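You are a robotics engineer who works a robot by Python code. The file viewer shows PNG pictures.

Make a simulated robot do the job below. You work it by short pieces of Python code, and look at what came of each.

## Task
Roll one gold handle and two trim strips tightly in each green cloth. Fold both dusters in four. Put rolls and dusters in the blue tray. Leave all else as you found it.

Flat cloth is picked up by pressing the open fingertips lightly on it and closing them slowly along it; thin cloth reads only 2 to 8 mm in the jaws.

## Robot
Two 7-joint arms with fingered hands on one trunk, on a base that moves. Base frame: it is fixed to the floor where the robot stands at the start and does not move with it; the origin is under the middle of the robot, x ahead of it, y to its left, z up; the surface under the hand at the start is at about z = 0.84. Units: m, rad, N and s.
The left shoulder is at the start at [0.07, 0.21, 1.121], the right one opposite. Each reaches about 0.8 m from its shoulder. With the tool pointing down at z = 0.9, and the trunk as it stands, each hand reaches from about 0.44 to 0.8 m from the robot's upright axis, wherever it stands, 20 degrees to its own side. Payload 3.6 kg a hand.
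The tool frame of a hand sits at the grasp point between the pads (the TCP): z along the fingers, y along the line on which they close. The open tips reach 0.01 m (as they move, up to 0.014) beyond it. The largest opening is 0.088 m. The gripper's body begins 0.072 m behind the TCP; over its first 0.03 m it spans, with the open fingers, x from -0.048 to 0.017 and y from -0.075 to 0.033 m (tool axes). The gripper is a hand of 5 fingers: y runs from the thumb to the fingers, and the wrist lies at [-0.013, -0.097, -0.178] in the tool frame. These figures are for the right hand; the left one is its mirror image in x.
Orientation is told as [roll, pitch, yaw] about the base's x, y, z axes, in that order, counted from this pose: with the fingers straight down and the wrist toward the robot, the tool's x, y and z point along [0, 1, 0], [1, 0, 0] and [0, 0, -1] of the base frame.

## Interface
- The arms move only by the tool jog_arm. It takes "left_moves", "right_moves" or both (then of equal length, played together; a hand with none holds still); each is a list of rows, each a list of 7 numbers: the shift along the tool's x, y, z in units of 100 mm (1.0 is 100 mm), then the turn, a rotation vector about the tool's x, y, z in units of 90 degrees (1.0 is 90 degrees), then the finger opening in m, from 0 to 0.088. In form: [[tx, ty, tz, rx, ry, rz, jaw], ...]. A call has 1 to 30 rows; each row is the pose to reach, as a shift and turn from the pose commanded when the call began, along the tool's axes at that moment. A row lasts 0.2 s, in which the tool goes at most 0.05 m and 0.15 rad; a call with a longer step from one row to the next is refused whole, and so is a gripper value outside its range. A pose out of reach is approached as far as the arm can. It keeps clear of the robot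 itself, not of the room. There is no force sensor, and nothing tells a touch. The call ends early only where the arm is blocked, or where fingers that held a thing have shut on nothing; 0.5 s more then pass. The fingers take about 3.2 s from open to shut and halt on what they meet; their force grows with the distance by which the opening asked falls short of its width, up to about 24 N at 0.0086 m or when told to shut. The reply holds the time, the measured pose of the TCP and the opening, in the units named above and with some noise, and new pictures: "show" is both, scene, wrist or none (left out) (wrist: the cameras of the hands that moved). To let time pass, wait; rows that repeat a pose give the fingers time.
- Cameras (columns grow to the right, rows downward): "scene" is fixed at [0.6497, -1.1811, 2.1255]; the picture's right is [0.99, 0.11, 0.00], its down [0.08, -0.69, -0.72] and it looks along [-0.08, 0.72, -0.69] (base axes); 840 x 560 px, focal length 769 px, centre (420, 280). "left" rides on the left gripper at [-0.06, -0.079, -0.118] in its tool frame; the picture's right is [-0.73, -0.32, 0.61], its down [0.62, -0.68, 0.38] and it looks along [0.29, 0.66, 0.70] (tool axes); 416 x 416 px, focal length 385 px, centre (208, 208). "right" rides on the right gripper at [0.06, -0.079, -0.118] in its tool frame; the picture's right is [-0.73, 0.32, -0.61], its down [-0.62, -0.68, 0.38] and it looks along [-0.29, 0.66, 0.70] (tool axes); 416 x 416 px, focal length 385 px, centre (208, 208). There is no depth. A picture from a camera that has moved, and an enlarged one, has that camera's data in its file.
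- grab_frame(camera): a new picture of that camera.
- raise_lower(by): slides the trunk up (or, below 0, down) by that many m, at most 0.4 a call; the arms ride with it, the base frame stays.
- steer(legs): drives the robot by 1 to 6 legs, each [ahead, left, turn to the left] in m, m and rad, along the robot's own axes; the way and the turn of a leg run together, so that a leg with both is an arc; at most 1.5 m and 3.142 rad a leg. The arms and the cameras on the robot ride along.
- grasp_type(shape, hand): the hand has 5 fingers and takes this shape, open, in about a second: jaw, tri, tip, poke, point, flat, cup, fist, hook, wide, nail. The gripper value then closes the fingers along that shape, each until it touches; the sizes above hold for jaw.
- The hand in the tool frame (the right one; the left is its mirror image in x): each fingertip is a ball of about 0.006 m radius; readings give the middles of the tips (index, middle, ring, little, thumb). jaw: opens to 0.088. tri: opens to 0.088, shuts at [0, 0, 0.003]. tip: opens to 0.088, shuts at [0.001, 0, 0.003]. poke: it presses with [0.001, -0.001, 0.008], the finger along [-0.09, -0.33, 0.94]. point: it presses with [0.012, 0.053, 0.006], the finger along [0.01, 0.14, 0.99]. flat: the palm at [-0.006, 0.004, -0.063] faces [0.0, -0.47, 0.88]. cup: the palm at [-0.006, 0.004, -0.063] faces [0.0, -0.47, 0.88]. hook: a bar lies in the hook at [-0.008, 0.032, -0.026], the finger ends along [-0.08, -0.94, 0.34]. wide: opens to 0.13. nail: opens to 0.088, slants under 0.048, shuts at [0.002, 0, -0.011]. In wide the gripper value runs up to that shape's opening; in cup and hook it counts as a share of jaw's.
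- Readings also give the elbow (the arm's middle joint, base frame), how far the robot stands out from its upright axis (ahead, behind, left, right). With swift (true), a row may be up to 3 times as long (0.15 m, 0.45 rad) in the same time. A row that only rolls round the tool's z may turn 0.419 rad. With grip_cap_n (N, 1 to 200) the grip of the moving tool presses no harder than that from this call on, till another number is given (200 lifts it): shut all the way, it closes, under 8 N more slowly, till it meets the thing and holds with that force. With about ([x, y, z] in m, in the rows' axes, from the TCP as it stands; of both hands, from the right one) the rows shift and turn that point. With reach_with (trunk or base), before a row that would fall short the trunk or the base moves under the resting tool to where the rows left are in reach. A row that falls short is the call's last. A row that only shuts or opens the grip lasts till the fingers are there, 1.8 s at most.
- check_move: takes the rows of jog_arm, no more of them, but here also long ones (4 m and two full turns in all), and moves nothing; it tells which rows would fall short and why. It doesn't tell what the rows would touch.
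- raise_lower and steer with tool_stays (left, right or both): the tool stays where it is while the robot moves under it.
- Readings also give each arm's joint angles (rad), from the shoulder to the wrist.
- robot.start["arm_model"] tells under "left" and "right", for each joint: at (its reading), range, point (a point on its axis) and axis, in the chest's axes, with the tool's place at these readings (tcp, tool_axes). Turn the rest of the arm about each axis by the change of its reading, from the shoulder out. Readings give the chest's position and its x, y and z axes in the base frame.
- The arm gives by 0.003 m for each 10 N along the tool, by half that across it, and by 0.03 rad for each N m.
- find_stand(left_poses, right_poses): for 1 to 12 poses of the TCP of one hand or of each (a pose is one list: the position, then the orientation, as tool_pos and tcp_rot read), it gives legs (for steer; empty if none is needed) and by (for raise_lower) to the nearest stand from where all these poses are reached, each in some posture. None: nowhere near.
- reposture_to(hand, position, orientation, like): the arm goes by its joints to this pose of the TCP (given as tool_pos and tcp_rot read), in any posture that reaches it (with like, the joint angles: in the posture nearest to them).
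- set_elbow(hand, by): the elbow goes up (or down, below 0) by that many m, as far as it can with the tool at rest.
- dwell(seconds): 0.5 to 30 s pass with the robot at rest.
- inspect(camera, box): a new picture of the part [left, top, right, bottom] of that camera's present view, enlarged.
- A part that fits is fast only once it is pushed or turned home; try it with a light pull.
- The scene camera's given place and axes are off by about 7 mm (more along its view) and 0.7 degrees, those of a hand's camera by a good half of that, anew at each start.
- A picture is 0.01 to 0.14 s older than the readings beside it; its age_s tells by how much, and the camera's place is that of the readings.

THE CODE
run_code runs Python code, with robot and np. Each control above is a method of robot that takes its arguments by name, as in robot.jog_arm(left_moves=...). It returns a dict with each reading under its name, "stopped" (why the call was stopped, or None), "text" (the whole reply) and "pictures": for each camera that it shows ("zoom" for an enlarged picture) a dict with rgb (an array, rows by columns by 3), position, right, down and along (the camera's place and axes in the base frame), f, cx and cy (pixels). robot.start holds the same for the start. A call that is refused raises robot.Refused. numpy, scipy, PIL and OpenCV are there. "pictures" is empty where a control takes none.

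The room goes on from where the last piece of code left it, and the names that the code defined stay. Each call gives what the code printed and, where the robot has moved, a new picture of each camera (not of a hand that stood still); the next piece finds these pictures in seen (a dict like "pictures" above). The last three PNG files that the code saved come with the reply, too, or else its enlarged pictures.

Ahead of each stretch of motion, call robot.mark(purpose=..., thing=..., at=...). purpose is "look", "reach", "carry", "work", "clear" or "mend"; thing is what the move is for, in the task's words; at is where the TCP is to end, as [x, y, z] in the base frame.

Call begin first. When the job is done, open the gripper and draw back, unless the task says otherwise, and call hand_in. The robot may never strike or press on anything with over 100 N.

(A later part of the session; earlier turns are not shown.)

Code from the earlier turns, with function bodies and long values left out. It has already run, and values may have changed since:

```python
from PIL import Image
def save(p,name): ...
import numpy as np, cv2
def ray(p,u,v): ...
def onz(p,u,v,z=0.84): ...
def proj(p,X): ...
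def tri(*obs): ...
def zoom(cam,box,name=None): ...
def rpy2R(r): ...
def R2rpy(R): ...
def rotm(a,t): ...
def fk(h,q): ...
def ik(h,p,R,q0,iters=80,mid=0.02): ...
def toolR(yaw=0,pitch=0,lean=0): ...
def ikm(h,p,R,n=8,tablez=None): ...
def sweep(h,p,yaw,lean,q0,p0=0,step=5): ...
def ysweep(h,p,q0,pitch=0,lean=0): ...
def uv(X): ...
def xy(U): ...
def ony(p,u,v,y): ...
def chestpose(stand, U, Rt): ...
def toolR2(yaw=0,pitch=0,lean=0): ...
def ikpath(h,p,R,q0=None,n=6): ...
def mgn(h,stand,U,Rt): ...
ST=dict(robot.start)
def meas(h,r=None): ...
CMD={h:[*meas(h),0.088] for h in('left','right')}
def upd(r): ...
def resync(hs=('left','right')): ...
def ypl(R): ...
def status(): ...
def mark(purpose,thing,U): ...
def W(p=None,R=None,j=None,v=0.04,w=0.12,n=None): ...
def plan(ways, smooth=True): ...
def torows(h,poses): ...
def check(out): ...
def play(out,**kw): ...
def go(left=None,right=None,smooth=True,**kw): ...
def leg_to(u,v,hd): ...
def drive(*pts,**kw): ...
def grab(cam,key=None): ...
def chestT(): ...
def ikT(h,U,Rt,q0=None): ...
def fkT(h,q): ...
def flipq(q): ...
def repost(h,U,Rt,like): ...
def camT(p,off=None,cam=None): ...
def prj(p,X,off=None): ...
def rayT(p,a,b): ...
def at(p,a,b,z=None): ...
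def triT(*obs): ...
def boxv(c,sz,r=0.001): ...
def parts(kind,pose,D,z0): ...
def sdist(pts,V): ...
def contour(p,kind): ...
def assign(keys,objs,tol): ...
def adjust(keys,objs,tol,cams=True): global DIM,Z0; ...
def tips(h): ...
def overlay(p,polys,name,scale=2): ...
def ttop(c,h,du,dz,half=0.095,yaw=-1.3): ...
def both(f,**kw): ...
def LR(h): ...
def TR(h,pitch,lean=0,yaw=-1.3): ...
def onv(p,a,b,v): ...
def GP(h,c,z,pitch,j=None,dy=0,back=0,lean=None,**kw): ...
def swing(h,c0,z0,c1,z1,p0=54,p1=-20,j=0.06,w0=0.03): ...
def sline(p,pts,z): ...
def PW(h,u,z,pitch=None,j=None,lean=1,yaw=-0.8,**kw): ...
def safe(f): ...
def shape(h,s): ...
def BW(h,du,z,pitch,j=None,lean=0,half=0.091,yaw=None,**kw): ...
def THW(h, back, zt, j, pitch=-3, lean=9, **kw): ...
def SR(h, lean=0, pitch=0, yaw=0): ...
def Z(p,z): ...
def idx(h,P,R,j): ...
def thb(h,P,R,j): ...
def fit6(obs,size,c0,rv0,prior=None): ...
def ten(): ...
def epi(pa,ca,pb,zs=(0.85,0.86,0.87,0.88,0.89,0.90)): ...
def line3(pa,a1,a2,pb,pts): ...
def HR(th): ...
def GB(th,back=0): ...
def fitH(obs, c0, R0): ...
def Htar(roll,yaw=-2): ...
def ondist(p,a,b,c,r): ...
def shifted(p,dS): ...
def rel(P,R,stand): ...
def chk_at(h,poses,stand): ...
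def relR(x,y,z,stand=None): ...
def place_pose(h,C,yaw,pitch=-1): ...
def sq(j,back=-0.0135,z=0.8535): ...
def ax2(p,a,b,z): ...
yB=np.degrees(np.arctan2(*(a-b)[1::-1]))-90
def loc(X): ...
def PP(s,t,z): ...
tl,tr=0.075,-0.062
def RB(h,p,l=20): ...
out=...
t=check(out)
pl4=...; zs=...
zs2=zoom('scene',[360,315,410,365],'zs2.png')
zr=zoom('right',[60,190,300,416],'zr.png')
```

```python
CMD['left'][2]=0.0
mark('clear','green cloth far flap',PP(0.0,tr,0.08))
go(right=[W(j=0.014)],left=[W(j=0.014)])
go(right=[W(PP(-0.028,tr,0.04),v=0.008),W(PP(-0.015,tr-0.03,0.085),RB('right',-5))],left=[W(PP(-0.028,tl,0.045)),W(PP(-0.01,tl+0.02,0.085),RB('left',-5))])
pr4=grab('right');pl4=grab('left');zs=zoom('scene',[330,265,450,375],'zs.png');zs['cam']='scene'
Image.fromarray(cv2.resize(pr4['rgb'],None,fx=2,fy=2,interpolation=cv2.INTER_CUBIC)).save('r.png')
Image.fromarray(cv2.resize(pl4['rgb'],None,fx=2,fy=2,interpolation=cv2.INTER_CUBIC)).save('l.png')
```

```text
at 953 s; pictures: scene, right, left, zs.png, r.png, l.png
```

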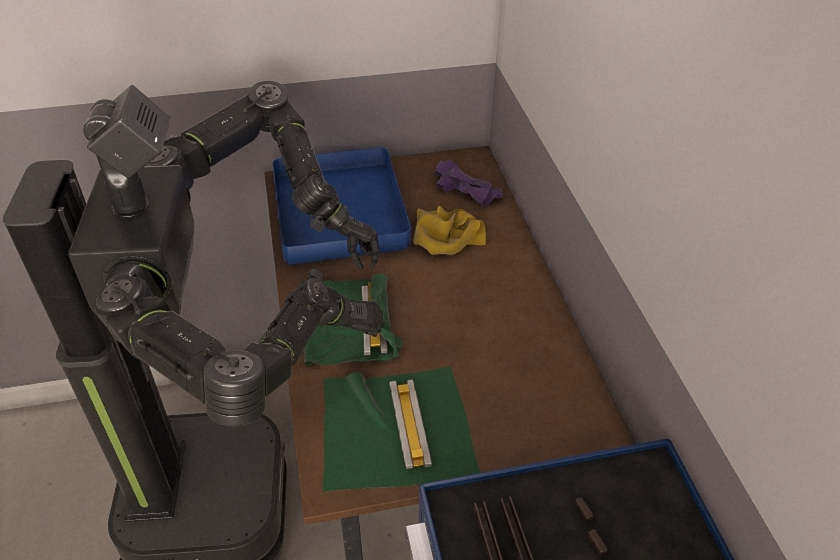

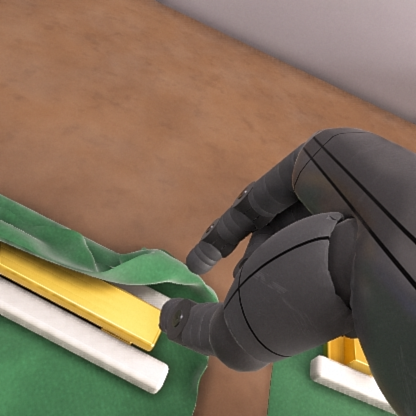

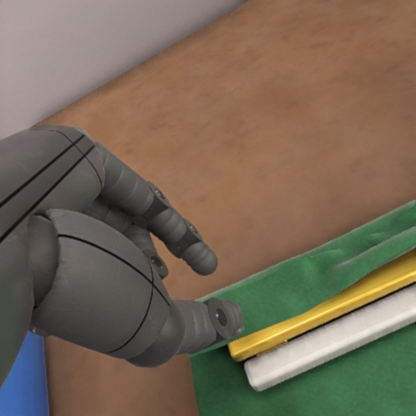

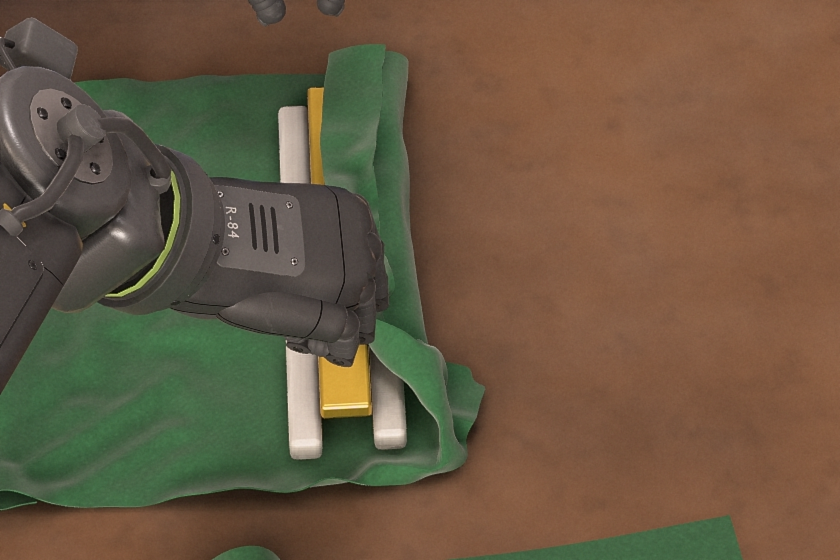

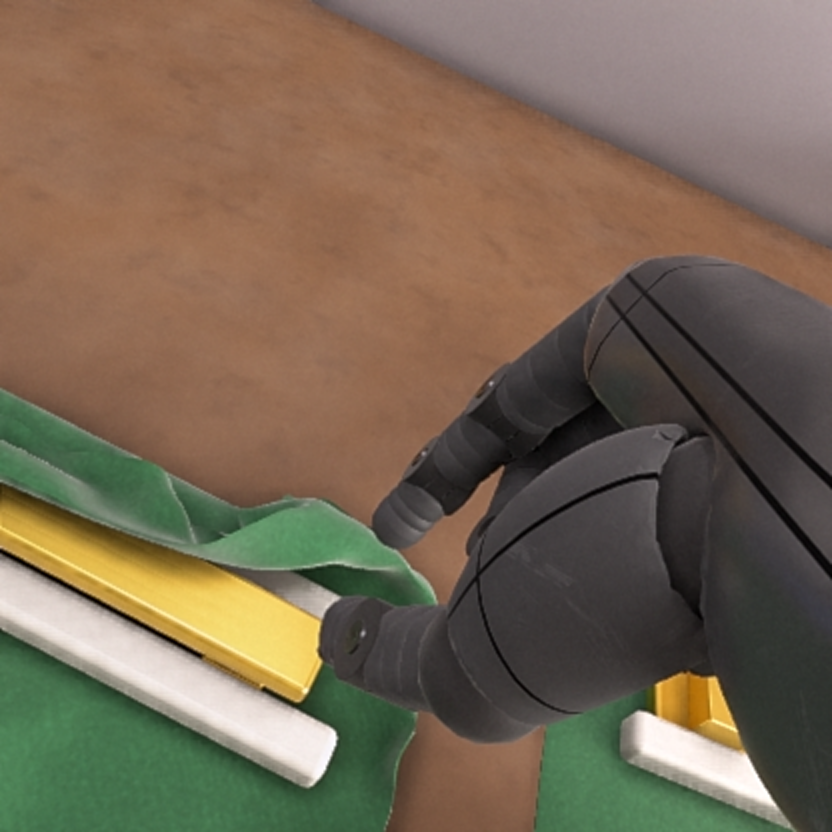

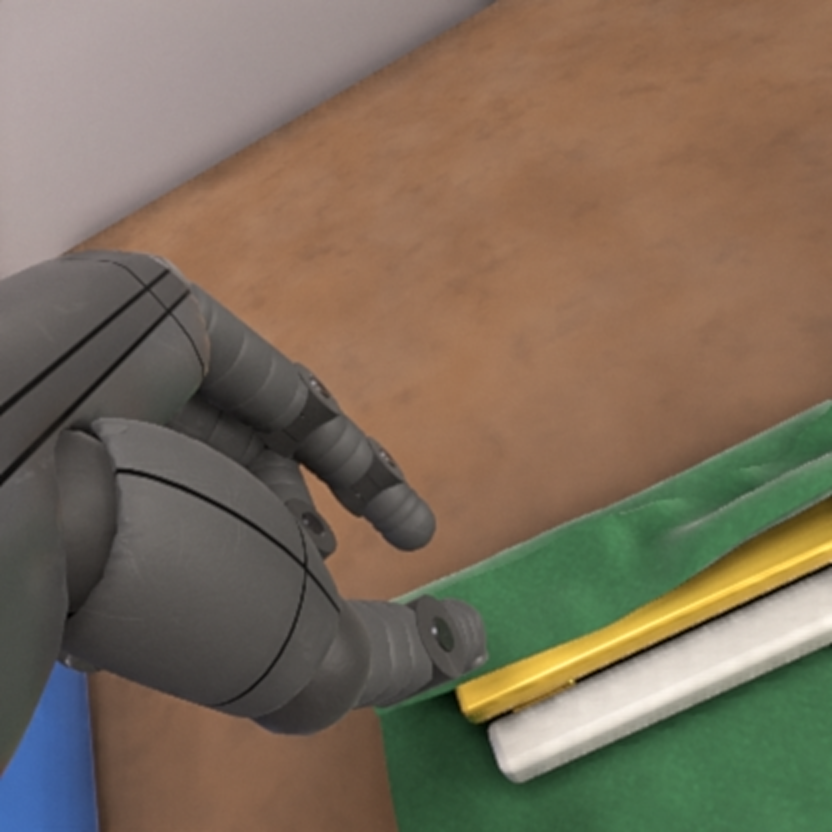

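```python
out=plan({'left':[W(PP(0.02,0.092,0.075),RB('left',35,15),0.028)],'right':[W(PP(0.045,-0.095,0.075),RB('right',35,15),0.028)]})
t=check(out);print(t[:200])
if 'every row' in t:
    mark('reach','green cloth far hem',PP(0.02,0,0.03))
    play(out);status()
    pr5=grab('right');pl5=grab('left');zs=zoom('scene',[345,265,425,375],'zs.png');zs['cam']='scene'
    Image.fromarray(cv2.resize(pr5['rgb'],None,fx=2,fy=2,interpolation=cv2.INTER_CUBIC)).save('r.png')
    Image.fromarray(cv2.resize(pl5['rgb'],None,fx=2,fy=2,interpolation=cv2.INTER_CUBIC)).save('l.png')
```

```text
every row is in reach
left fingertips at the last pose, as now bent (base frame): [[0.437, 0.109, 0.907], [0.442, 0.128, 0.948], [0.439, 0.143, 0.952], [0.438, 0.153, 0.956], [0.415, 0.105, 0.923]]
ri
t 954.4 stopped None stand [-0.098 -0.053] -7.6 chest z 1.1235
  left [ 0.44   -0.0332  0.9164] [ -7.1  35.1 -15.3] w 0.0282 err mm [-0.3  0.1 -0.1] 0.4 q [ 1.74  0.58 -1.87  1.5   1.83 -1.18  1.03] elb [0.29 0.25 1.16]
  right [ 0.4434 -0.2215  0.9167] [-6.6 34.9 15. ] w 0.0279 err mm [-0.   0.4  0.2] 0.1 q [ 1.76  0.5  -1.92  1.33  1.92 -1.18  0.88] elb [ 0.2  -0.43  1.17]
at 954 s; pictures: scene, right, left, zs.png, r.png, l.png
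```

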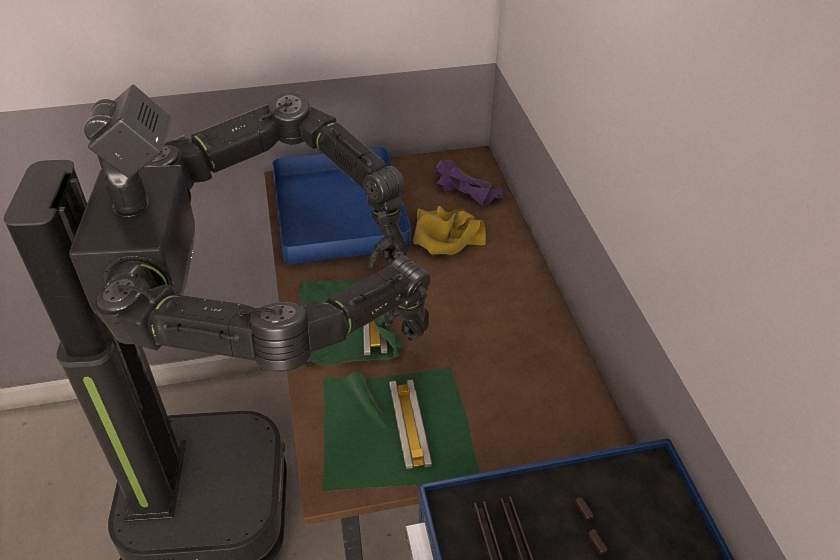

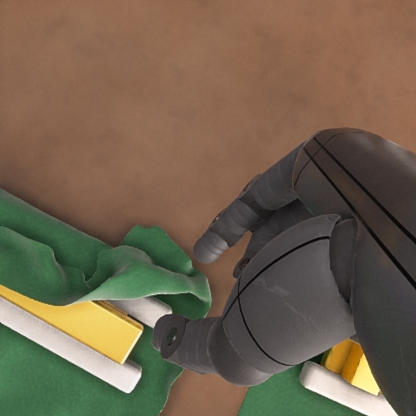

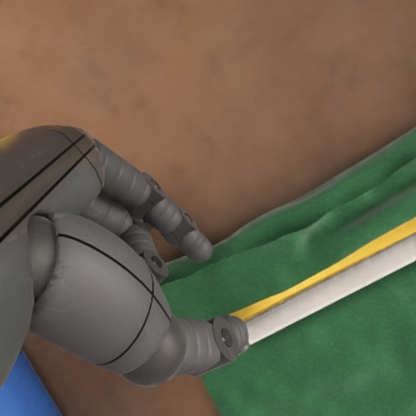

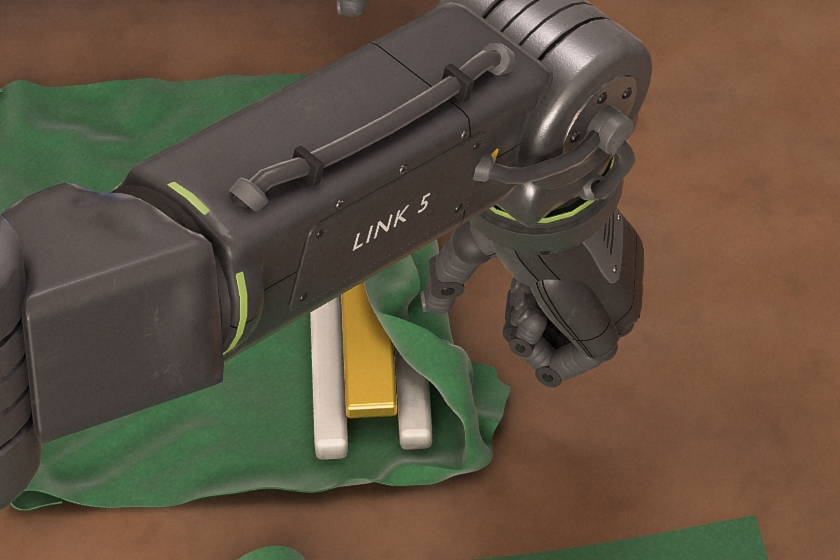

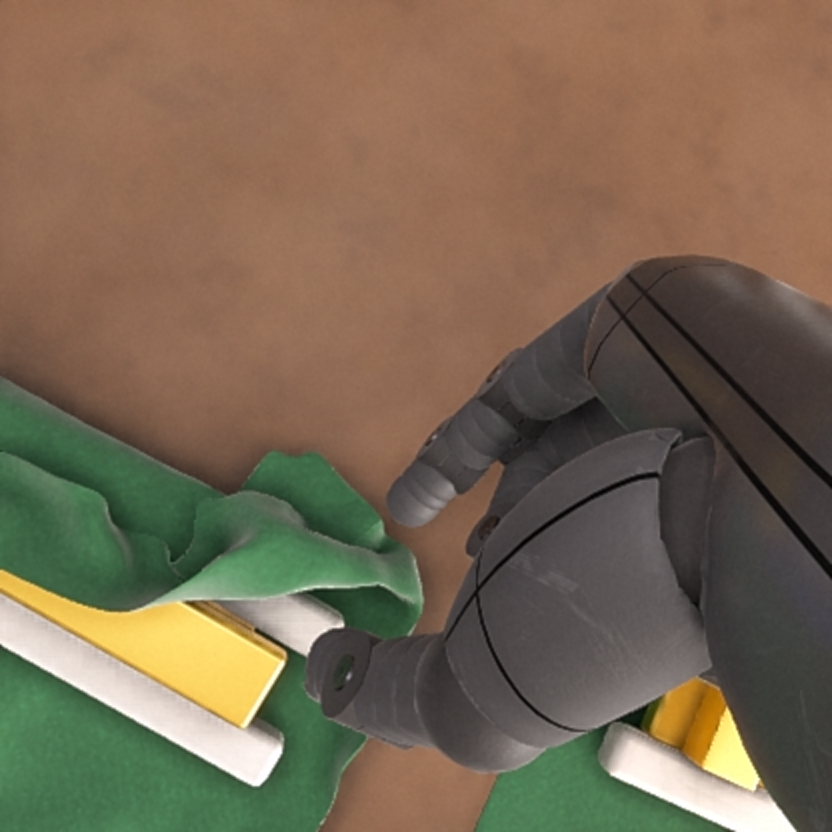

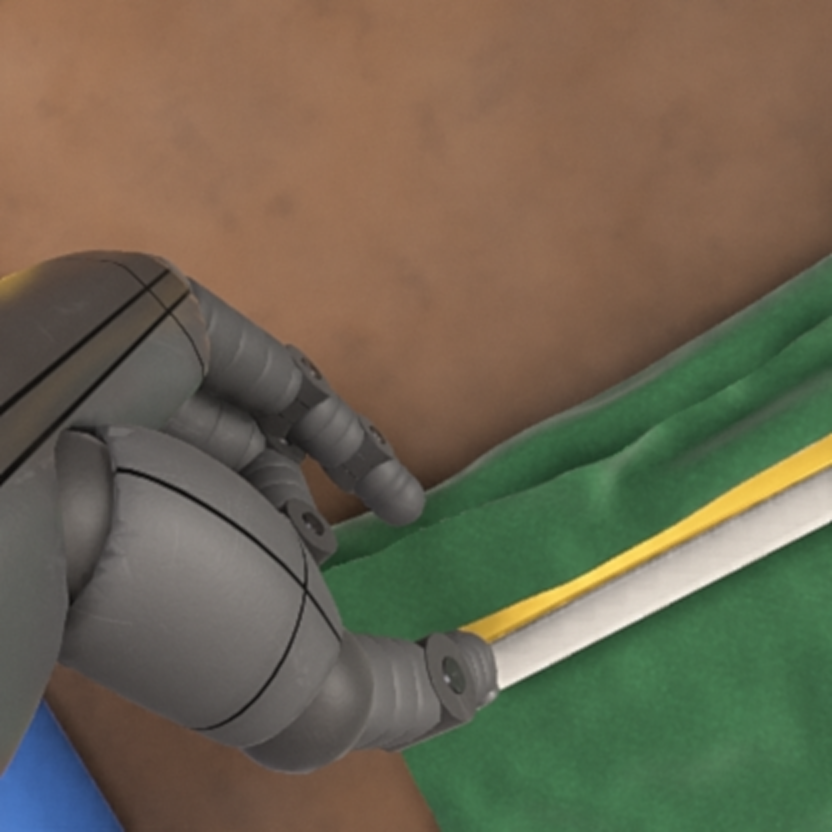

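```python
print('L hem',[loc(X) for X in line3(pl4,(205,298),(330,247),pl5,[(168,284),(215,262),(260,244),(305,228)])])
print('L apex',[loc(X) for X in line3(pl4,(228,342),(330,301),pl5,[(235,313),(290,286),(340,262)])])
print('L front',loc(at(pl5,215,244,0.85)),loc(at(pl5,300,197,0.85)))
for a,b in [((137,226),(495,367)),((160,227),(510,385)),((190,258),(495,440)),((120,245),(452,345)),((151,258),(472,365)),((60,305),(367,285))]:
    X,e=triT((pr5,*a),(zs,*b));print(a,loc(X),e)
zr=zoom('right',[60,190,240,370],'zr.png');zr['cam']='right'
zs2=zoom('scene',[372,325,412,365],'zs2.png');zs2['cam']='scene'
```

```text
L hem [array([0.0276, 0.1209, 0.0242]), array([0.0255, 0.0934, 0.0239]), array([0.0221, 0.0685, 0.0257]), array([0.0181, 0.0454, 0.0287])]
L apex [array([-0.0025,  0.0978,  0.0211]), array([-0.0043,  0.0663,  0.0197]), array([-0.0059,  0.0382,  0.0188])]
L front [0.0339 0.0907 0.0085] [0.0329 0.0372 0.0085]
(137, 226) [ 0.0513 -0.0615  0.0026] [0.0001, 0.0001]
(160, 227) [ 0.0571 -0.073   0.003 ] [0.0001, 0.0001]
(190, 258) [ 0.0492 -0.0979 -0.0044] [0.001, 0.001]
(120, 245) [ 0.0355 -0.0589  0.0157] [0.0027, 0.0027]
(151, 258) [ 0.0405 -0.0768  0.0222] [0.0002, 0.0002]
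(60, 305) [ 0.001  -0.0504  0.0471] [0.0043, 0.0043]
at 954 s; pictures: zr.png, zs2.png
```

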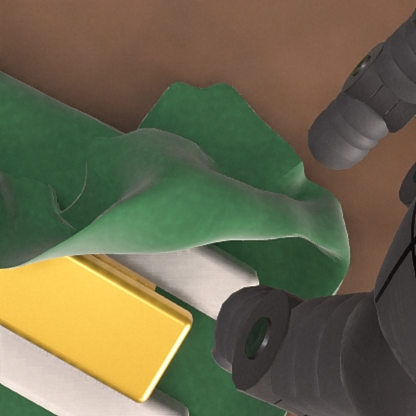

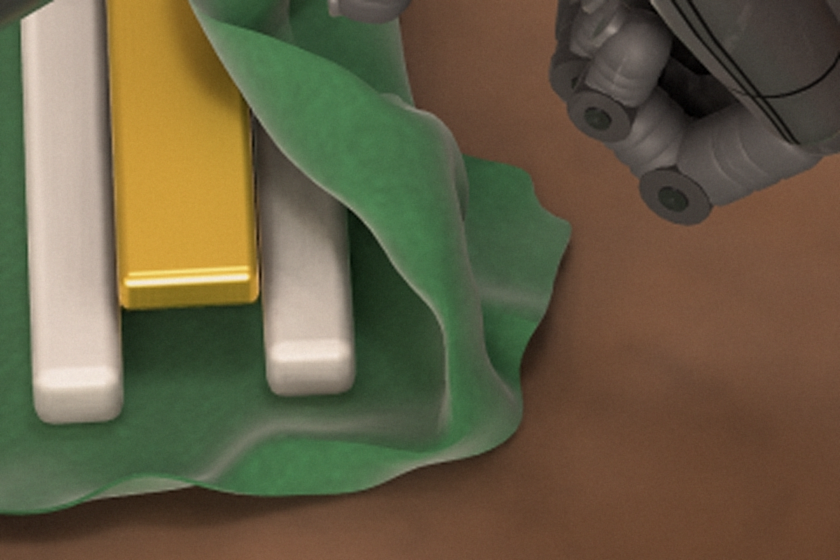

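```python
tl2=0.09
RLs=RB('left',35,12);jl=0.02
def IL(s,z,j=jl): return idx('left',PP(s,tl2,z),RLs,j)
RRs=SR('right',18,-1,yB)
def CR(s,t,z): return PP(s,t,z)-RRs[:,2]*0.003
out=plan({'left':[W(IL(0.05,0.035),RLs,jl,w=0.14),W(IL(0.046,0.021),v=0.008),W(IL(0.036,0.0178),v=0.006),W(IL(0.026,0.0197),v=0.006),W(IL(0.018,0.0232),v=0.006)],
          'right':[W(CR(0.072,-0.077,0.035),RRs,0.022,w=0.14),W(CR(0.070,-0.077,0.012),v=0.012),W(CR(0.06,-0.077,0.0095)),W(CR(0.047,-0.077,0.0095)),W(CR(0.046,-0.077,0.007))]},smooth=False)
t=check(out);print(t[:200],len(out['left']))
if 'every row' in t:
    mark('reach','green cloth far hem',PP(0.03,0,0.02))
    safe(lambda:play(out));status()
    pr6=grab('right');pl6=grab('left')
    zr=zoom('right',[100,190,280,370],'zr.png');zr['cam']='right'
    zl=zoom('left',[140,190,320,370],'zl.png');zl['cam']='left'
```

```text
every row is in reach
left fingertips at the last pose, as now bent (base frame): [[0.43, 0.106, 0.863], [0.43, 0.122, 0.909], [0.427, 0.137, 0.914], [0.426, 0.147, 0.917], [0.397, 0.1, 0.887]]
right  20
t 959.0 stopped None stand [-0.098 -0.053] -7.6 chest z 1.1221
  left [ 0.4269 -0.033   0.8762] [ -6.8  35.2 -12.1] w 0.0189 err mm [ 0.1  0.1 -0.1] 0.2 q [ 1.7   0.56 -1.9   1.54  1.75 -1.14  1.06] elb [0.29 0.25 1.15]
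  right [ 0.4484 -0.2045  0.8514] [82.9 -0.8 18.1] w 0.022 err mm [ 0.9 -0.2  0. ] 0.2 q [ 1.52  0.34 -1.92  0.87  2.53 -1.27 -1.21] elb [ 0.23 -0.39  1.1 ]
at 959 s; pictures: scene, right, left, zr.png, zl.png
```

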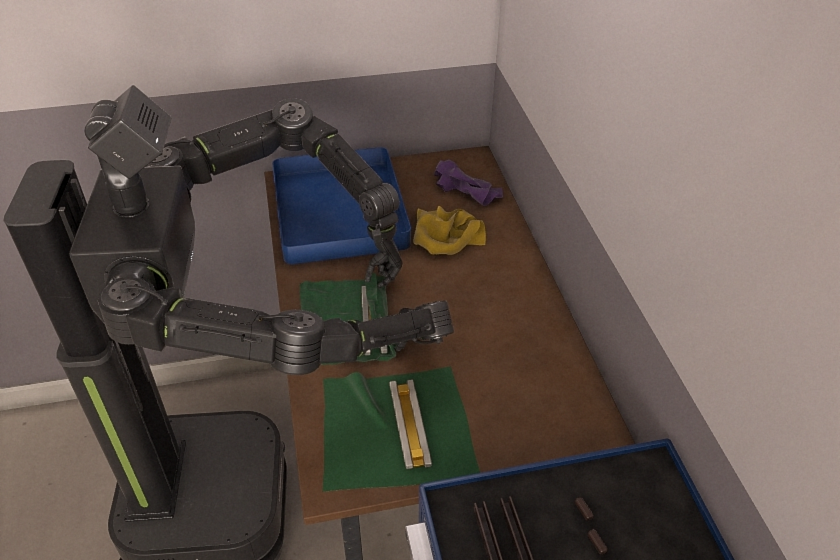

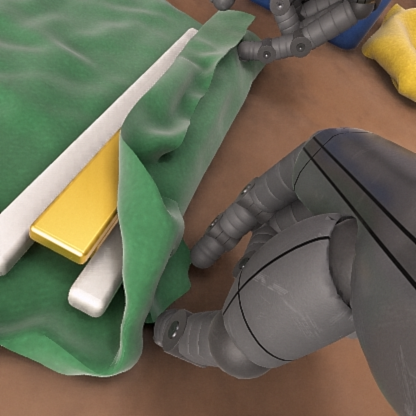

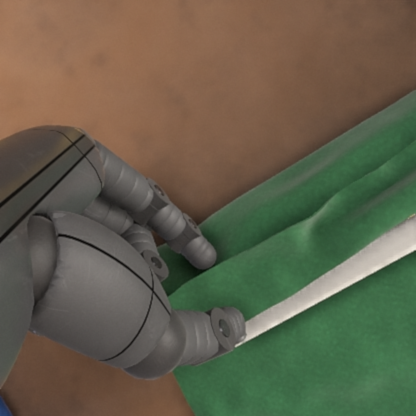

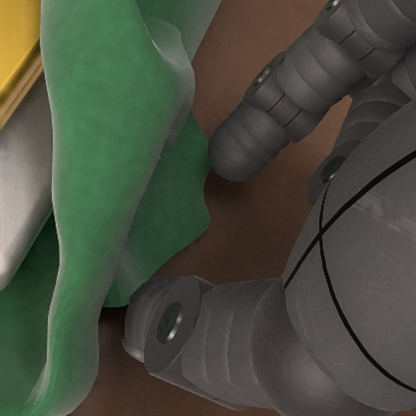

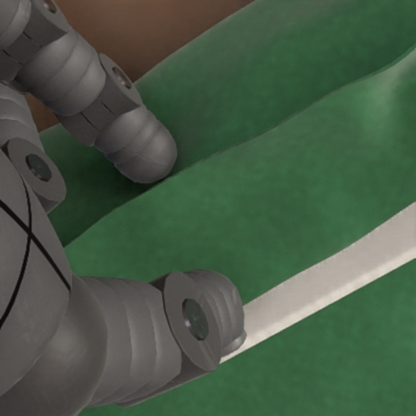

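```python
for q in [(207,160),(210,228),(165,265),(120,305),(192,115)]: print(q,loc(at(zr,*q,0.8445)))
print('tipsR',loc(tips('right')[[0,4]]));print('tipsL',loc(tips('left')[[0,4]]))
print('hem',[loc(X) for X in line3(pl6,(172,293),(300,222),pr6,[(254,18),(243,38),(222,62),(205,92)])])
print('apex',[loc(X) for X in line3(pl6,(246,321),(330,272),pr6,[(215,13),(197,30),(175,60),(150,88)])])
zr2=zoom('right',[160,0,290,130],'zr2.png');zr2['cam']='right'
print('bars',loc(at(pr6,85,296,0.852)),loc(at(pr6,190,30,0.852)),loc(at(pr6,55,240,0.8615)))
```

```text
(207, 160) [ 0.0422 -0.0654  0.003 ]
(210, 228) [ 0.0476 -0.0777  0.003 ]
(165, 265) [ 0.043  -0.0879  0.003 ]
(120, 305) [ 0.039  -0.0977  0.003 ]
(192, 115) [ 0.0361 -0.0579  0.003 ]
tipsR [[ 0.0464 -0.06    0.007 ]
 [ 0.0466 -0.0947  0.0071]]
tipsL [[ 0.0174  0.089   0.023 ]
 [-0.0077  0.0907  0.0428]]
hem [array([0.0115, 0.1169, 0.0294]), array([0.0109, 0.1136, 0.015 ]), array([0.0092, 0.0587, 0.0211]), array([0.0082, 0.0493, 0.0033])]
apex [array([-0.0159,  0.1255,  0.0151]), array([-0.0136,  0.0698,  0.0251]), array([-0.0158,  0.0484,  0.013 ]), array([-0.0151,  0.0096,  0.0151])]
bars [ 0.014  -0.1036  0.0105] [-0.0225  0.0941  0.0105] [-0.0034 -0.0952  0.02  ]
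at 959 s; pictures: zr2.png
```

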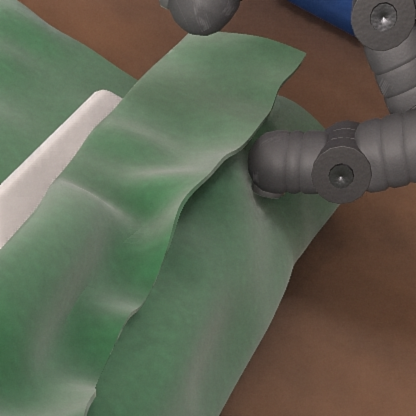

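```python
out=plan({'left':[W(IL(0.0135,0.0278,0.024),j=0.024,n=2),W(IL(0.008,0.0302,0.024),n=1),W(IL(0.002,0.0305,0.024),n=2)],
          'right':[W(CR(0.047,-0.078,0.019),j=0.019,n=2),W(CR(0.038,-0.078,0.017)),W(CR(0.038,-0.078,0.0055),n=2)]},smooth=False)
safe(lambda:play(out));print(ten())
pr6=grab('right');pl6=grab('left')
zr=zoom('right',[100,190,280,370],'zr.png');zr['cam']='right'
zr2=zoom('right',[150,0,290,140],'zr2.png');zr2['cam']='right'
zl=zoom('left',[140,190,320,370],'zl.png');zl['cam']='left'
```

```text
[array([0.1, 0.3, 0.4]), array([ 0.8, -0.3,  0.4])]
at 961 s; pictures: scene, right, left, zr.png, zr2.png, zl.png
```

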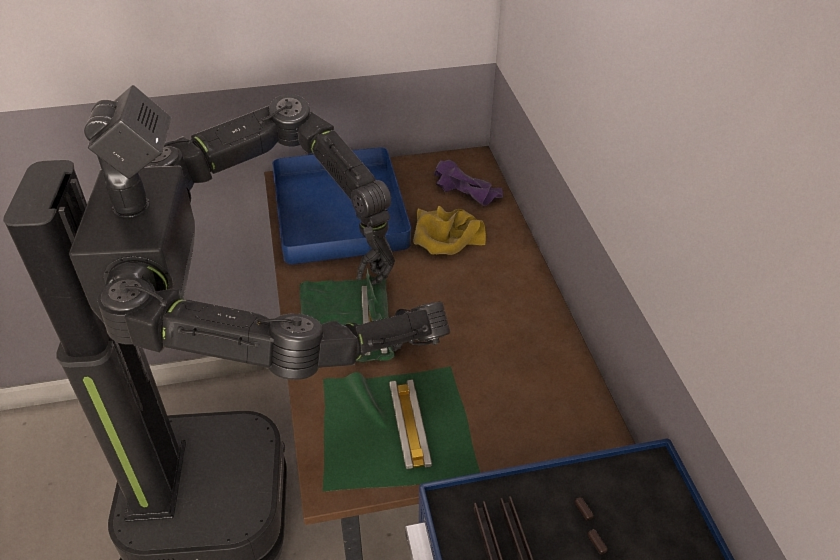

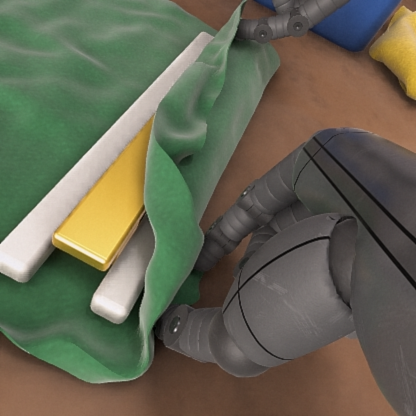

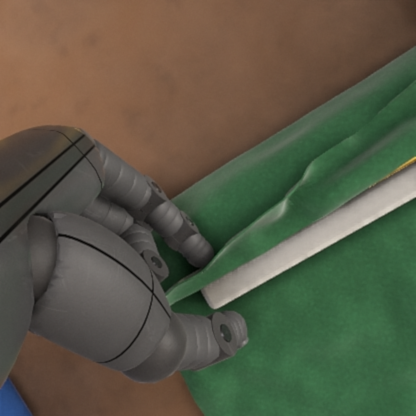

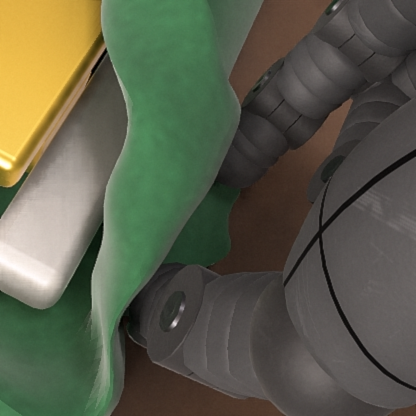

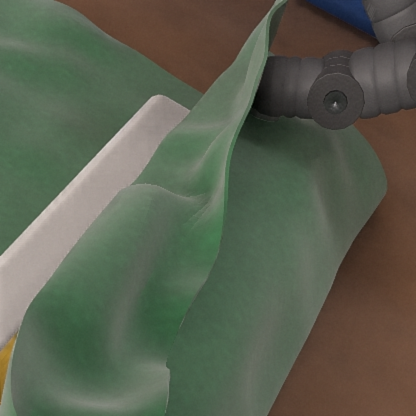

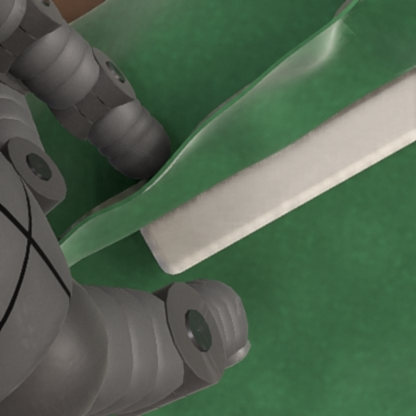

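```python
go(left=[W(IL(0.001,0.034,0.0),j=0.0,n=6),W(n=2)],right=[W(CR(0.039,-0.078,0.0052),j=0.0),W()],smooth=False,grip_cap_n=13)
print(ST['left_grip_width'],ST['right_grip_width'],ten())
mark('work','green cloth far flap',PP(0.03,-0.09,0.06))
def TP(P,R): return np.array(P)-R[:,2]*0.003
R1=RB('left',15,15);R2=SR('right',10,-1,yB)
safe(lambda:go(right=[W(CR(0.052,-0.08,0.015),v=0.008),W(TP(PP(0.056,-0.086,0.04),R2),R2,v=0.012),W(TP(PP(0.035,-0.092,0.058),R2),v=0.012)],left=[W(),W(TP(PP(-0.009,tl2,0.039),R1),R1),W()]))
status()
pr6=grab('right');pl6=grab('left');zs=zoom('scene',[330,265,450,375],'zs.png');zs['cam']='scene'
```

```text
0.0 0.0087 [array([ 0.3, -0.1,  0.1]), array([0. , 0. , 0.1])]
STOP stopped in row 6 (right hand): the held thing left the tool; the commanded pose is now the measured one ['right'] t: 964.5
left_tool_pos: [0.4019, 0.1022, 0.8827]
left_tcp_rot: [-0.255, 0.277, 0.206]
left_grip_width: 0.0
left_shape: tip
left_fingertips: [[-0.002, 0.0005, 0.0028], [0.0079, -0.0023, -0.0494], [0.0216, -0.0034, -0.0563], [0.0311, -0.0047, -0.0598], [0.0029, -0.0052, 0.0031]]
left_joint angles: [1.772, 0.709, -1.984, 1.92, 1.285, -0.941, 1.461]
left_elbow: [0.163, 0.362, 1.162]
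right_tool_pos: [0.4991, -0.0586, 0.8825]
right_tcp_rot: [0.178, -0.016, 1.772]
right_grip_width: 0.0
right_shape: tip
right_fingertips: [[0.0035, 0.0024, 0.0033], [-0.0078, -0.0031, -0.043], [-0.0199, -0.0064, -0.0484
t 964.5 stopped stopped in row 6 (right hand): the held thing left the tool; the commanded pose is now the measured one stand [-0.098 -0.053] -7.6 chest z 1.1235
  left [ 0.4136 -0.0306  0.8827] [ -6.7  15.9 -14.6] w 0.0 err mm [ 1.5  0.6 -0.6] 1.0 q [ 1.77  0.71 -1.98  1.92  1.28 -0.94  1.46] elb [0.27 0.29 1.16]
  right [ 0.4547 -0.2139  0.8825] [83.  -0.9 10.2] w 0.0 err mm [ 20.4   4.  -20. ] 0.3 q [ 1.61  0.44 -1.92  1.06  2.48 -1.15 -1.19] elb [ 0.22 -0.41  1.13]
t 964.5 stopped stopped in row 6 (right hand): the held thing left the tool; the commanded pose is now the measured one stand [-0.098 -0.053] -7.6 chest z 1.1235
  left [ 0.4136 -0.0306  0.8827] [ -6.7  15.9 -14.6] w 0.0 err mm [0. 0. 0.] 0.0 q [ 1.77  0.71 -1.98  1.92  1.28 -0.94  1.46] elb [0.27 0.29 1.16]
  right [ 0.4547 -0.2139  0.8825] [83.  -0.9 10.2] w 0.0 err mm [0. 0. 0.] 0.0 q [ 1.61  0.44 -1.92  1.06  2.48 -1.15 -1.19] elb [ 0.22 -0.41  1.13]
at 965 s; pictures: scene, right, left, zs.png
```

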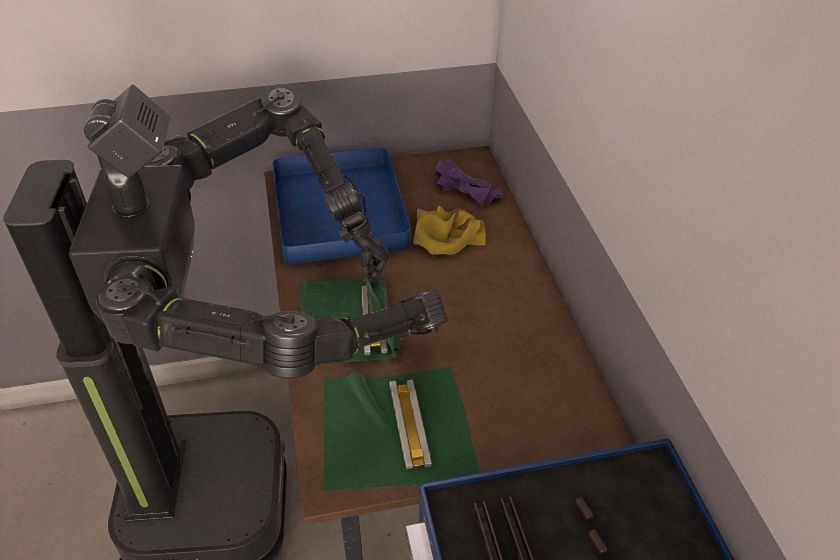

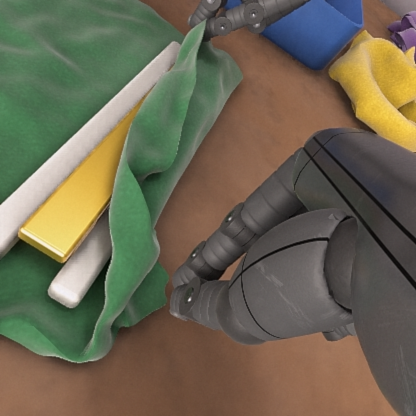

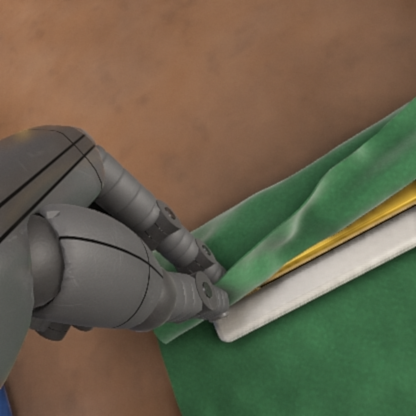

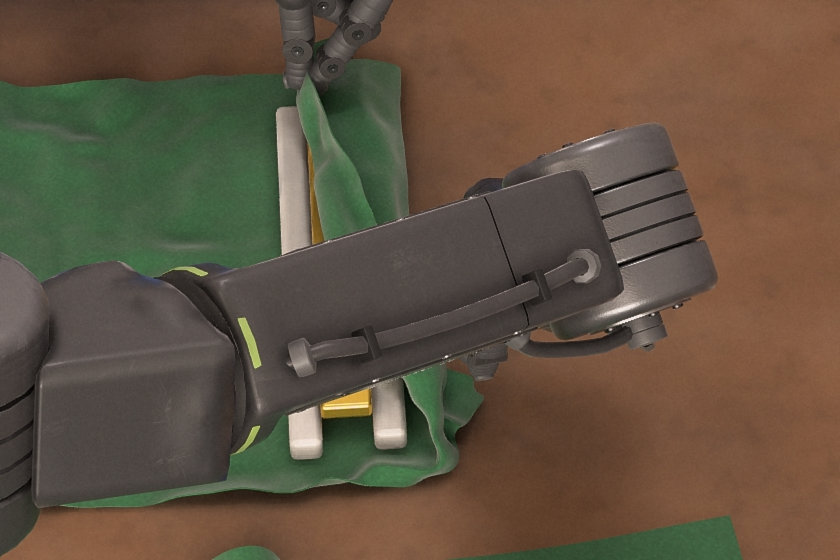

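```python
CMD['left'][2]=0.0;CMD['right'][2]=0.0
R1=RB('left',-5,18);R1b=RB('left',-22,20)
out=plan({'left':[W(TP(PP(-0.02,tl2,0.037),R1),R1,v=0.008),W(TP(PP(-0.032,tl2,0.027),R1b),R1b,v=0.006),W(TP(PP(-0.037,tl2,0.019),R1b),v=0.006)],
  'right':[W(PP(0.05,-0.085,0.065),TR('right',10,12,40),0.03,w=0.14),W(PP(0.04,-0.075,0.075),RB('right',25,15),w=0.14),W()]})
t=check(out);print(t[:200],len(out['left']))
if 'every row' in t:
    mark('work','green cloth far flap',PP(-0.037,tl2,0.02))
    safe(lambda:play(out));status()
    pr6=grab('right');pl6=grab('left');zs=zoom('scene',[330,265,450,375],'zs.png');zs['cam']='scene'
    zr=zoom('right',[0,160,256,416],'zr.png');zr['cam']='right'
```

```text
every row is in reach
left fingertips at the last pose, as now bent (base frame): [[0.374, 0.093, 0.862], [0.349, 0.114, 0.903], [0.344, 0.129, 0.904], [0.34, 0.139, 0.904], [0.368, 0.096, 0.858]]
rig 15
t 969.3 stopped None stand [-0.098 -0.053] -7.6 chest z 1.1243
  left [ 0.3828 -0.0278  0.8632] [ -6.5 -21.9 -20.2] w 0.0 err mm [ 0.3 -0.3  0.1] 0.2 q [ 1.44  0.88 -2.01  2.32 -0.05 -1.14  2.09] elb [0.24 0.34 1.08]
  right [ 0.4407 -0.2016  0.9166] [-6.8 24.9 14.7] w 0.0316 err mm [-0.1 -0.1  0.1] 0.3 q [ 1.96  0.46 -2.2   1.54  1.92 -0.86  1.02] elb [ 0.2  -0.42  1.22]
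at 969 s; pictures: scene, right, left, zs.png, zr.png
```

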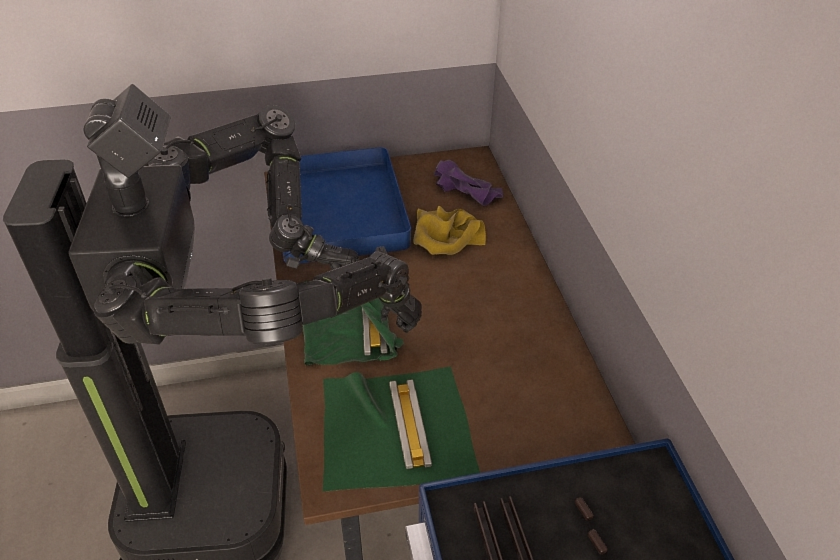

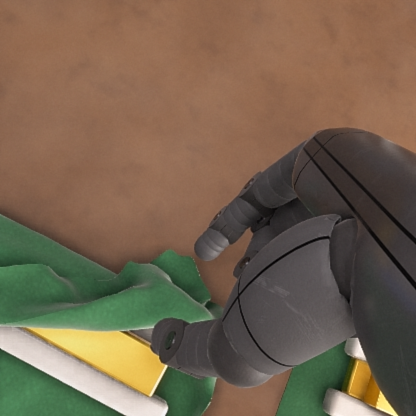

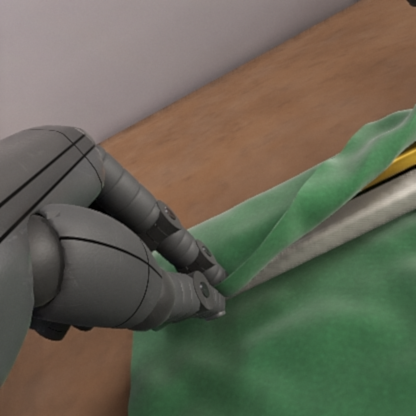

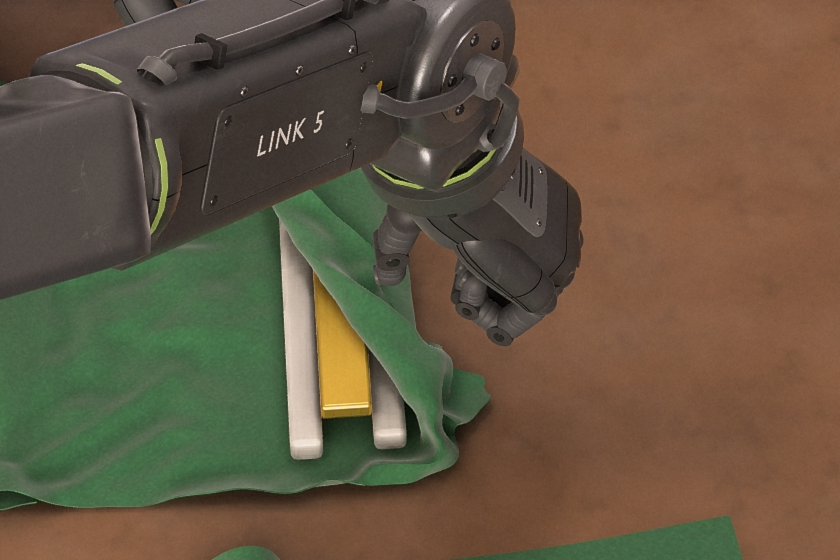

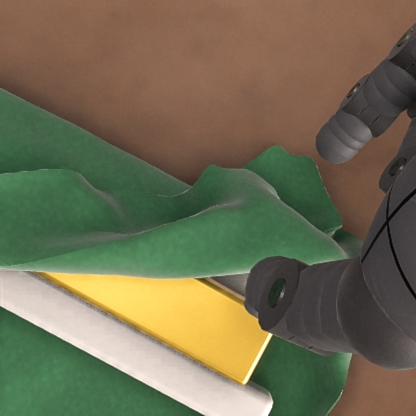

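```python
zs2=zoom('scene',[368,318,412,362],'zs2.png');zs2['cam']='scene'
for a,b in [((278,146),(470,370)),((310,158),(490,397)),((210,166),(437,345)),((247,170),(452,362)),((75,170),(385,290)),((345,228),(458,432))]:
    X,e=triT((zr,*a),(zs,*b));print(a,loc(X),e)
zr3=zoom('right',[90,220,220,350],'zr3.png');zr3['cam']='right'
```

```text
(278, 146) [ 0.0538 -0.066   0.0063] [0.0026, 0.0026]
(310, 158) [ 0.0591 -0.0785  0.001 ] [0.0001, 0.0001]
(210, 166) [ 0.0385 -0.0489  0.0048] [0.0005, 0.0005]
(247, 170) [ 0.0439 -0.0605  0.0058] [0.0001, 0.0001]
(75, 170) [ 0.017  -0.0115  0.0029] [0.0003, 0.0003]
(345, 228) [ 0.0432 -0.1008  0.0051] [0.0001, 0.0001]
at 969 s; pictures: zs2.png, zr3.png
```

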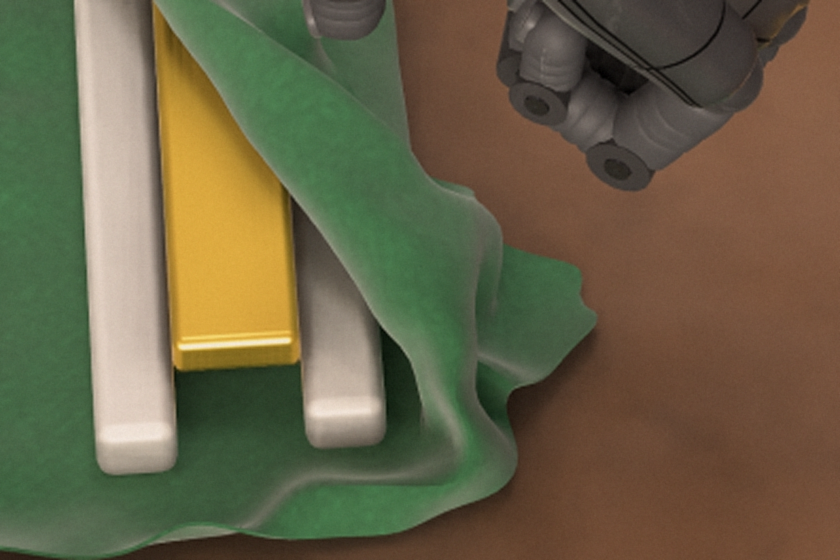

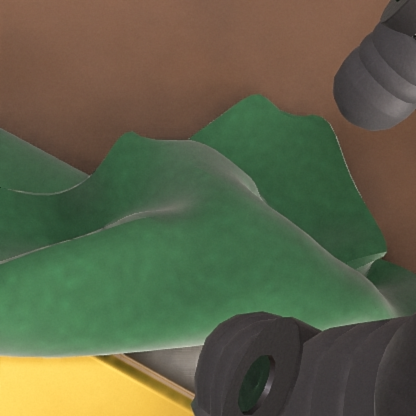

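```python
zl=zoom('left',[286,80,416,210],'zl.png');zl['cam']='left'
for a,b in [((75,170),(365,124)),((75,170),(405,110)),((0,175),(330,160)),((210,166),(410,110))]:
    X,e=triT((zr,*a),(pl6,*b));print(a,b,loc(X),e)
for q in [(0,175),(75,170),(110,200),(150,200),(190,190),(210,166),(247,170)]:
    print(q,[loc(at(zr,*q,0.8415+z))[:2] for z in (0.015,0.025,0.035)],[prj(zs2,at(zr,*q,0.8415+z))[0].round(0) for z in (0.015,0.025,0.035)])
```

```text
(75, 170) (365, 124) [ 0.0184 -0.013   0.024 ] [0.0023, 0.0023]
(75, 170) (405, 110) [ 0.0137 -0.0213  0.0268] [0.0069, 0.0069]
(0, 175) (330, 160) [0.0081 0.0092 0.0185] [0.0061, 0.0061]
(210, 166) (410, 110) [ 0.0392 -0.0481  0.0095] [0.0009, 0.0009]
(0, 175) [array([0.0055, 0.0043]), array([0.0063, 0.0018]), array([ 0.0072, -0.0008])] [array([259., -54.]), array([262., -83.]), array([ 266., -112.])]
(75, 170) [array([ 0.0171, -0.0135]), array([ 0.0174, -0.0152]), array([ 0.0177, -0.0168])] [array([330.,  12.]), array([330., -19.]), array([331., -51.])]
(110, 200) [array([ 0.0143, -0.0275]), array([ 0.0147, -0.0285]), array([ 0.0152, -0.0295])] [array([319.,  71.]), array([321.,  36.]), array([322.,   1.])]
(150, 200) [array([ 0.02 , -0.038]), array([ 0.0202, -0.0385]), array([ 0.0204, -0.039 ])] [array([356., 112.]), array([355.,  75.]), array([355.,  39.])]
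(190, 190) [array([ 0.0287, -0.0473]), array([ 0.0284, -0.0473]), array([ 0.0282, -0.0474])] [array([408., 146.]), array([405., 108.]), array([403.,  70.])]
(210, 166) [array([ 0.0384, -0.0488]), array([ 0.0377, -0.0488]), array([ 0.037 , -0.0488])] [array([463., 149.]), array([458., 111.]), array([453.,  72.])]
(247, 170) [array([ 0.0431, -0.06  ]), array([ 0.0422, -0.0595]), array([ 0.0413, -0.0589])] [array([495., 193.]), array([489., 153.]), array([482., 113.])]
at 969 s; pictures: zl.png
```

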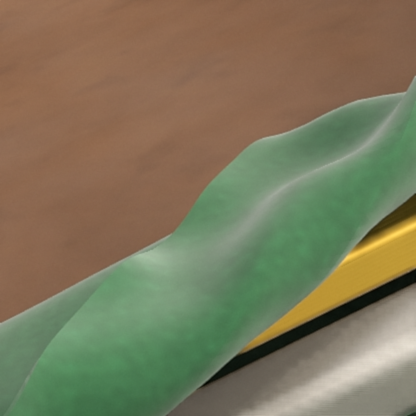

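```python
RRi=RB('right',35,18);jr=0.026
def IR(s,t,z,R=None,j=jr): return idx('right',PP(s,t,z),RRi if R is None else R,j)
pts=[(0.05,-0.018,0.04,0.03),(0.044,-0.018,0.021,0.01),(0.029,-0.018,0.0205,0.007),(0.019,-0.018,0.0242,0.006),(0.012,-0.02,0.029,0.006),(0.002,-0.024,0.0315,0.006),(-0.008,-0.03,0.032,0.006)]
out=plan({'right':[W(IR(s,t,z),RRi,jr,v=v) for s,t,z,v in pts]},smooth=False)
t=check(out);print(t[:200],len(out['right']))
if 'every row' in t:
    mark('work','green cloth far flap',PP(-0.008,-0.03,0.04))
    safe(lambda:play(out));print(ten())
    pr6=grab('right');pl6=grab('left');zs=zoom('scene',[330,265,450,375],'zs.png');zs['cam']='scene'
```

```text
every row is in reach
right fingertips at the last pose, as now bent (base frame): [[0.427, -0.017, 0.873], [0.434, -0.036, 0.918], [0.435, -0.051, 0.921], [0.438, -0.062, 0.924], [0.393, -0.024, 0.89 16
[array([ 0.3, -0.1,  0.1]), array([-0.5,  0.3, -0.2])]
at 973 s; pictures: scene, right, zs.png
```

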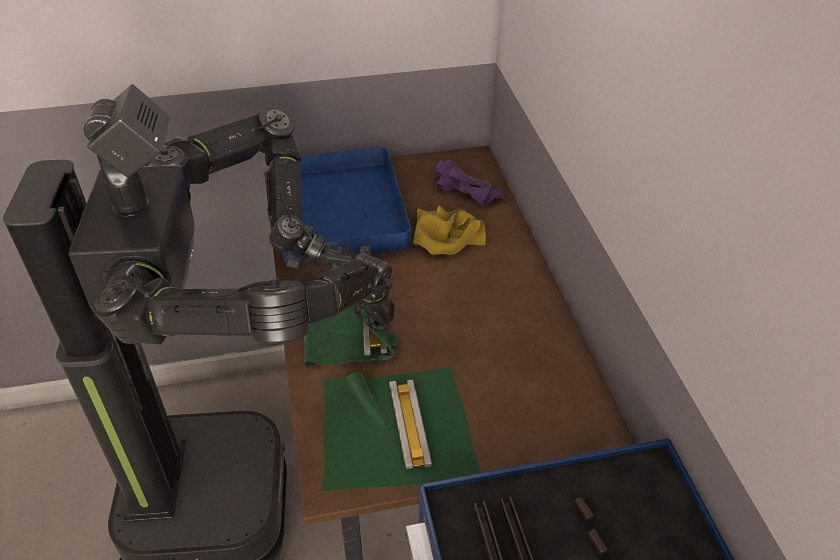

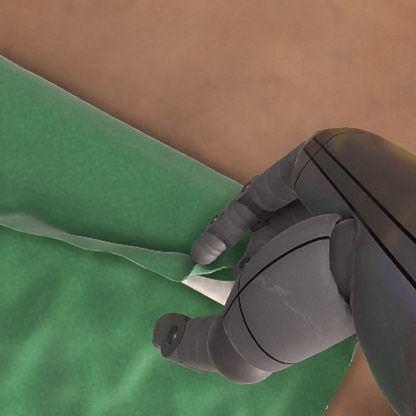

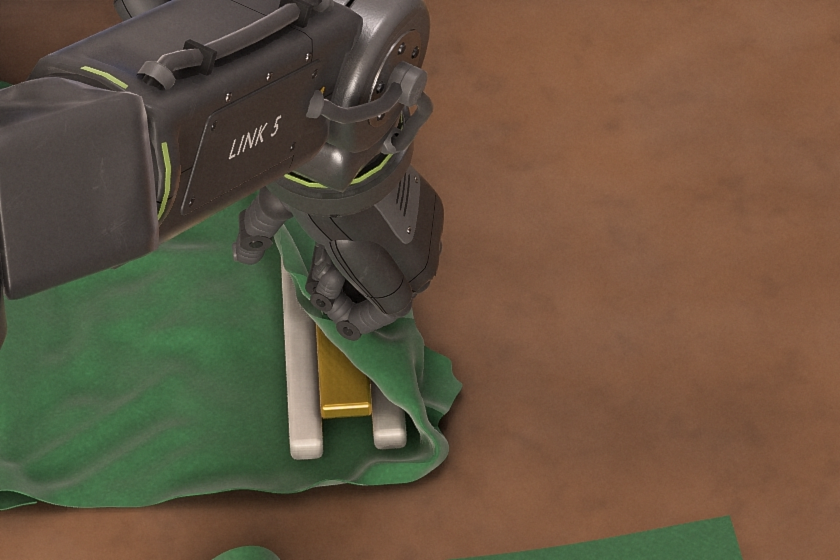

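```python
pts=[(-0.018,-0.042,0.030,0.008),(-0.018,-0.065,0.030,0.008),(-0.014,-0.085,0.031,0.008)]
safe(lambda:go(right=[W(IR(s,t,z),RRi,jr,v=v) for s,t,z,v in pts],smooth=False));print(ten())
pr6=grab('right');pl6=grab('left');zs=zoom('scene',[330,265,450,375],'zs.png');zs['cam']='scene'
```

```text
[array([ 0.2, -0.4,  0.2]), array([-0.6,  0.5, -0. ])]
at 975 s; pictures: scene, right, zs.png
```

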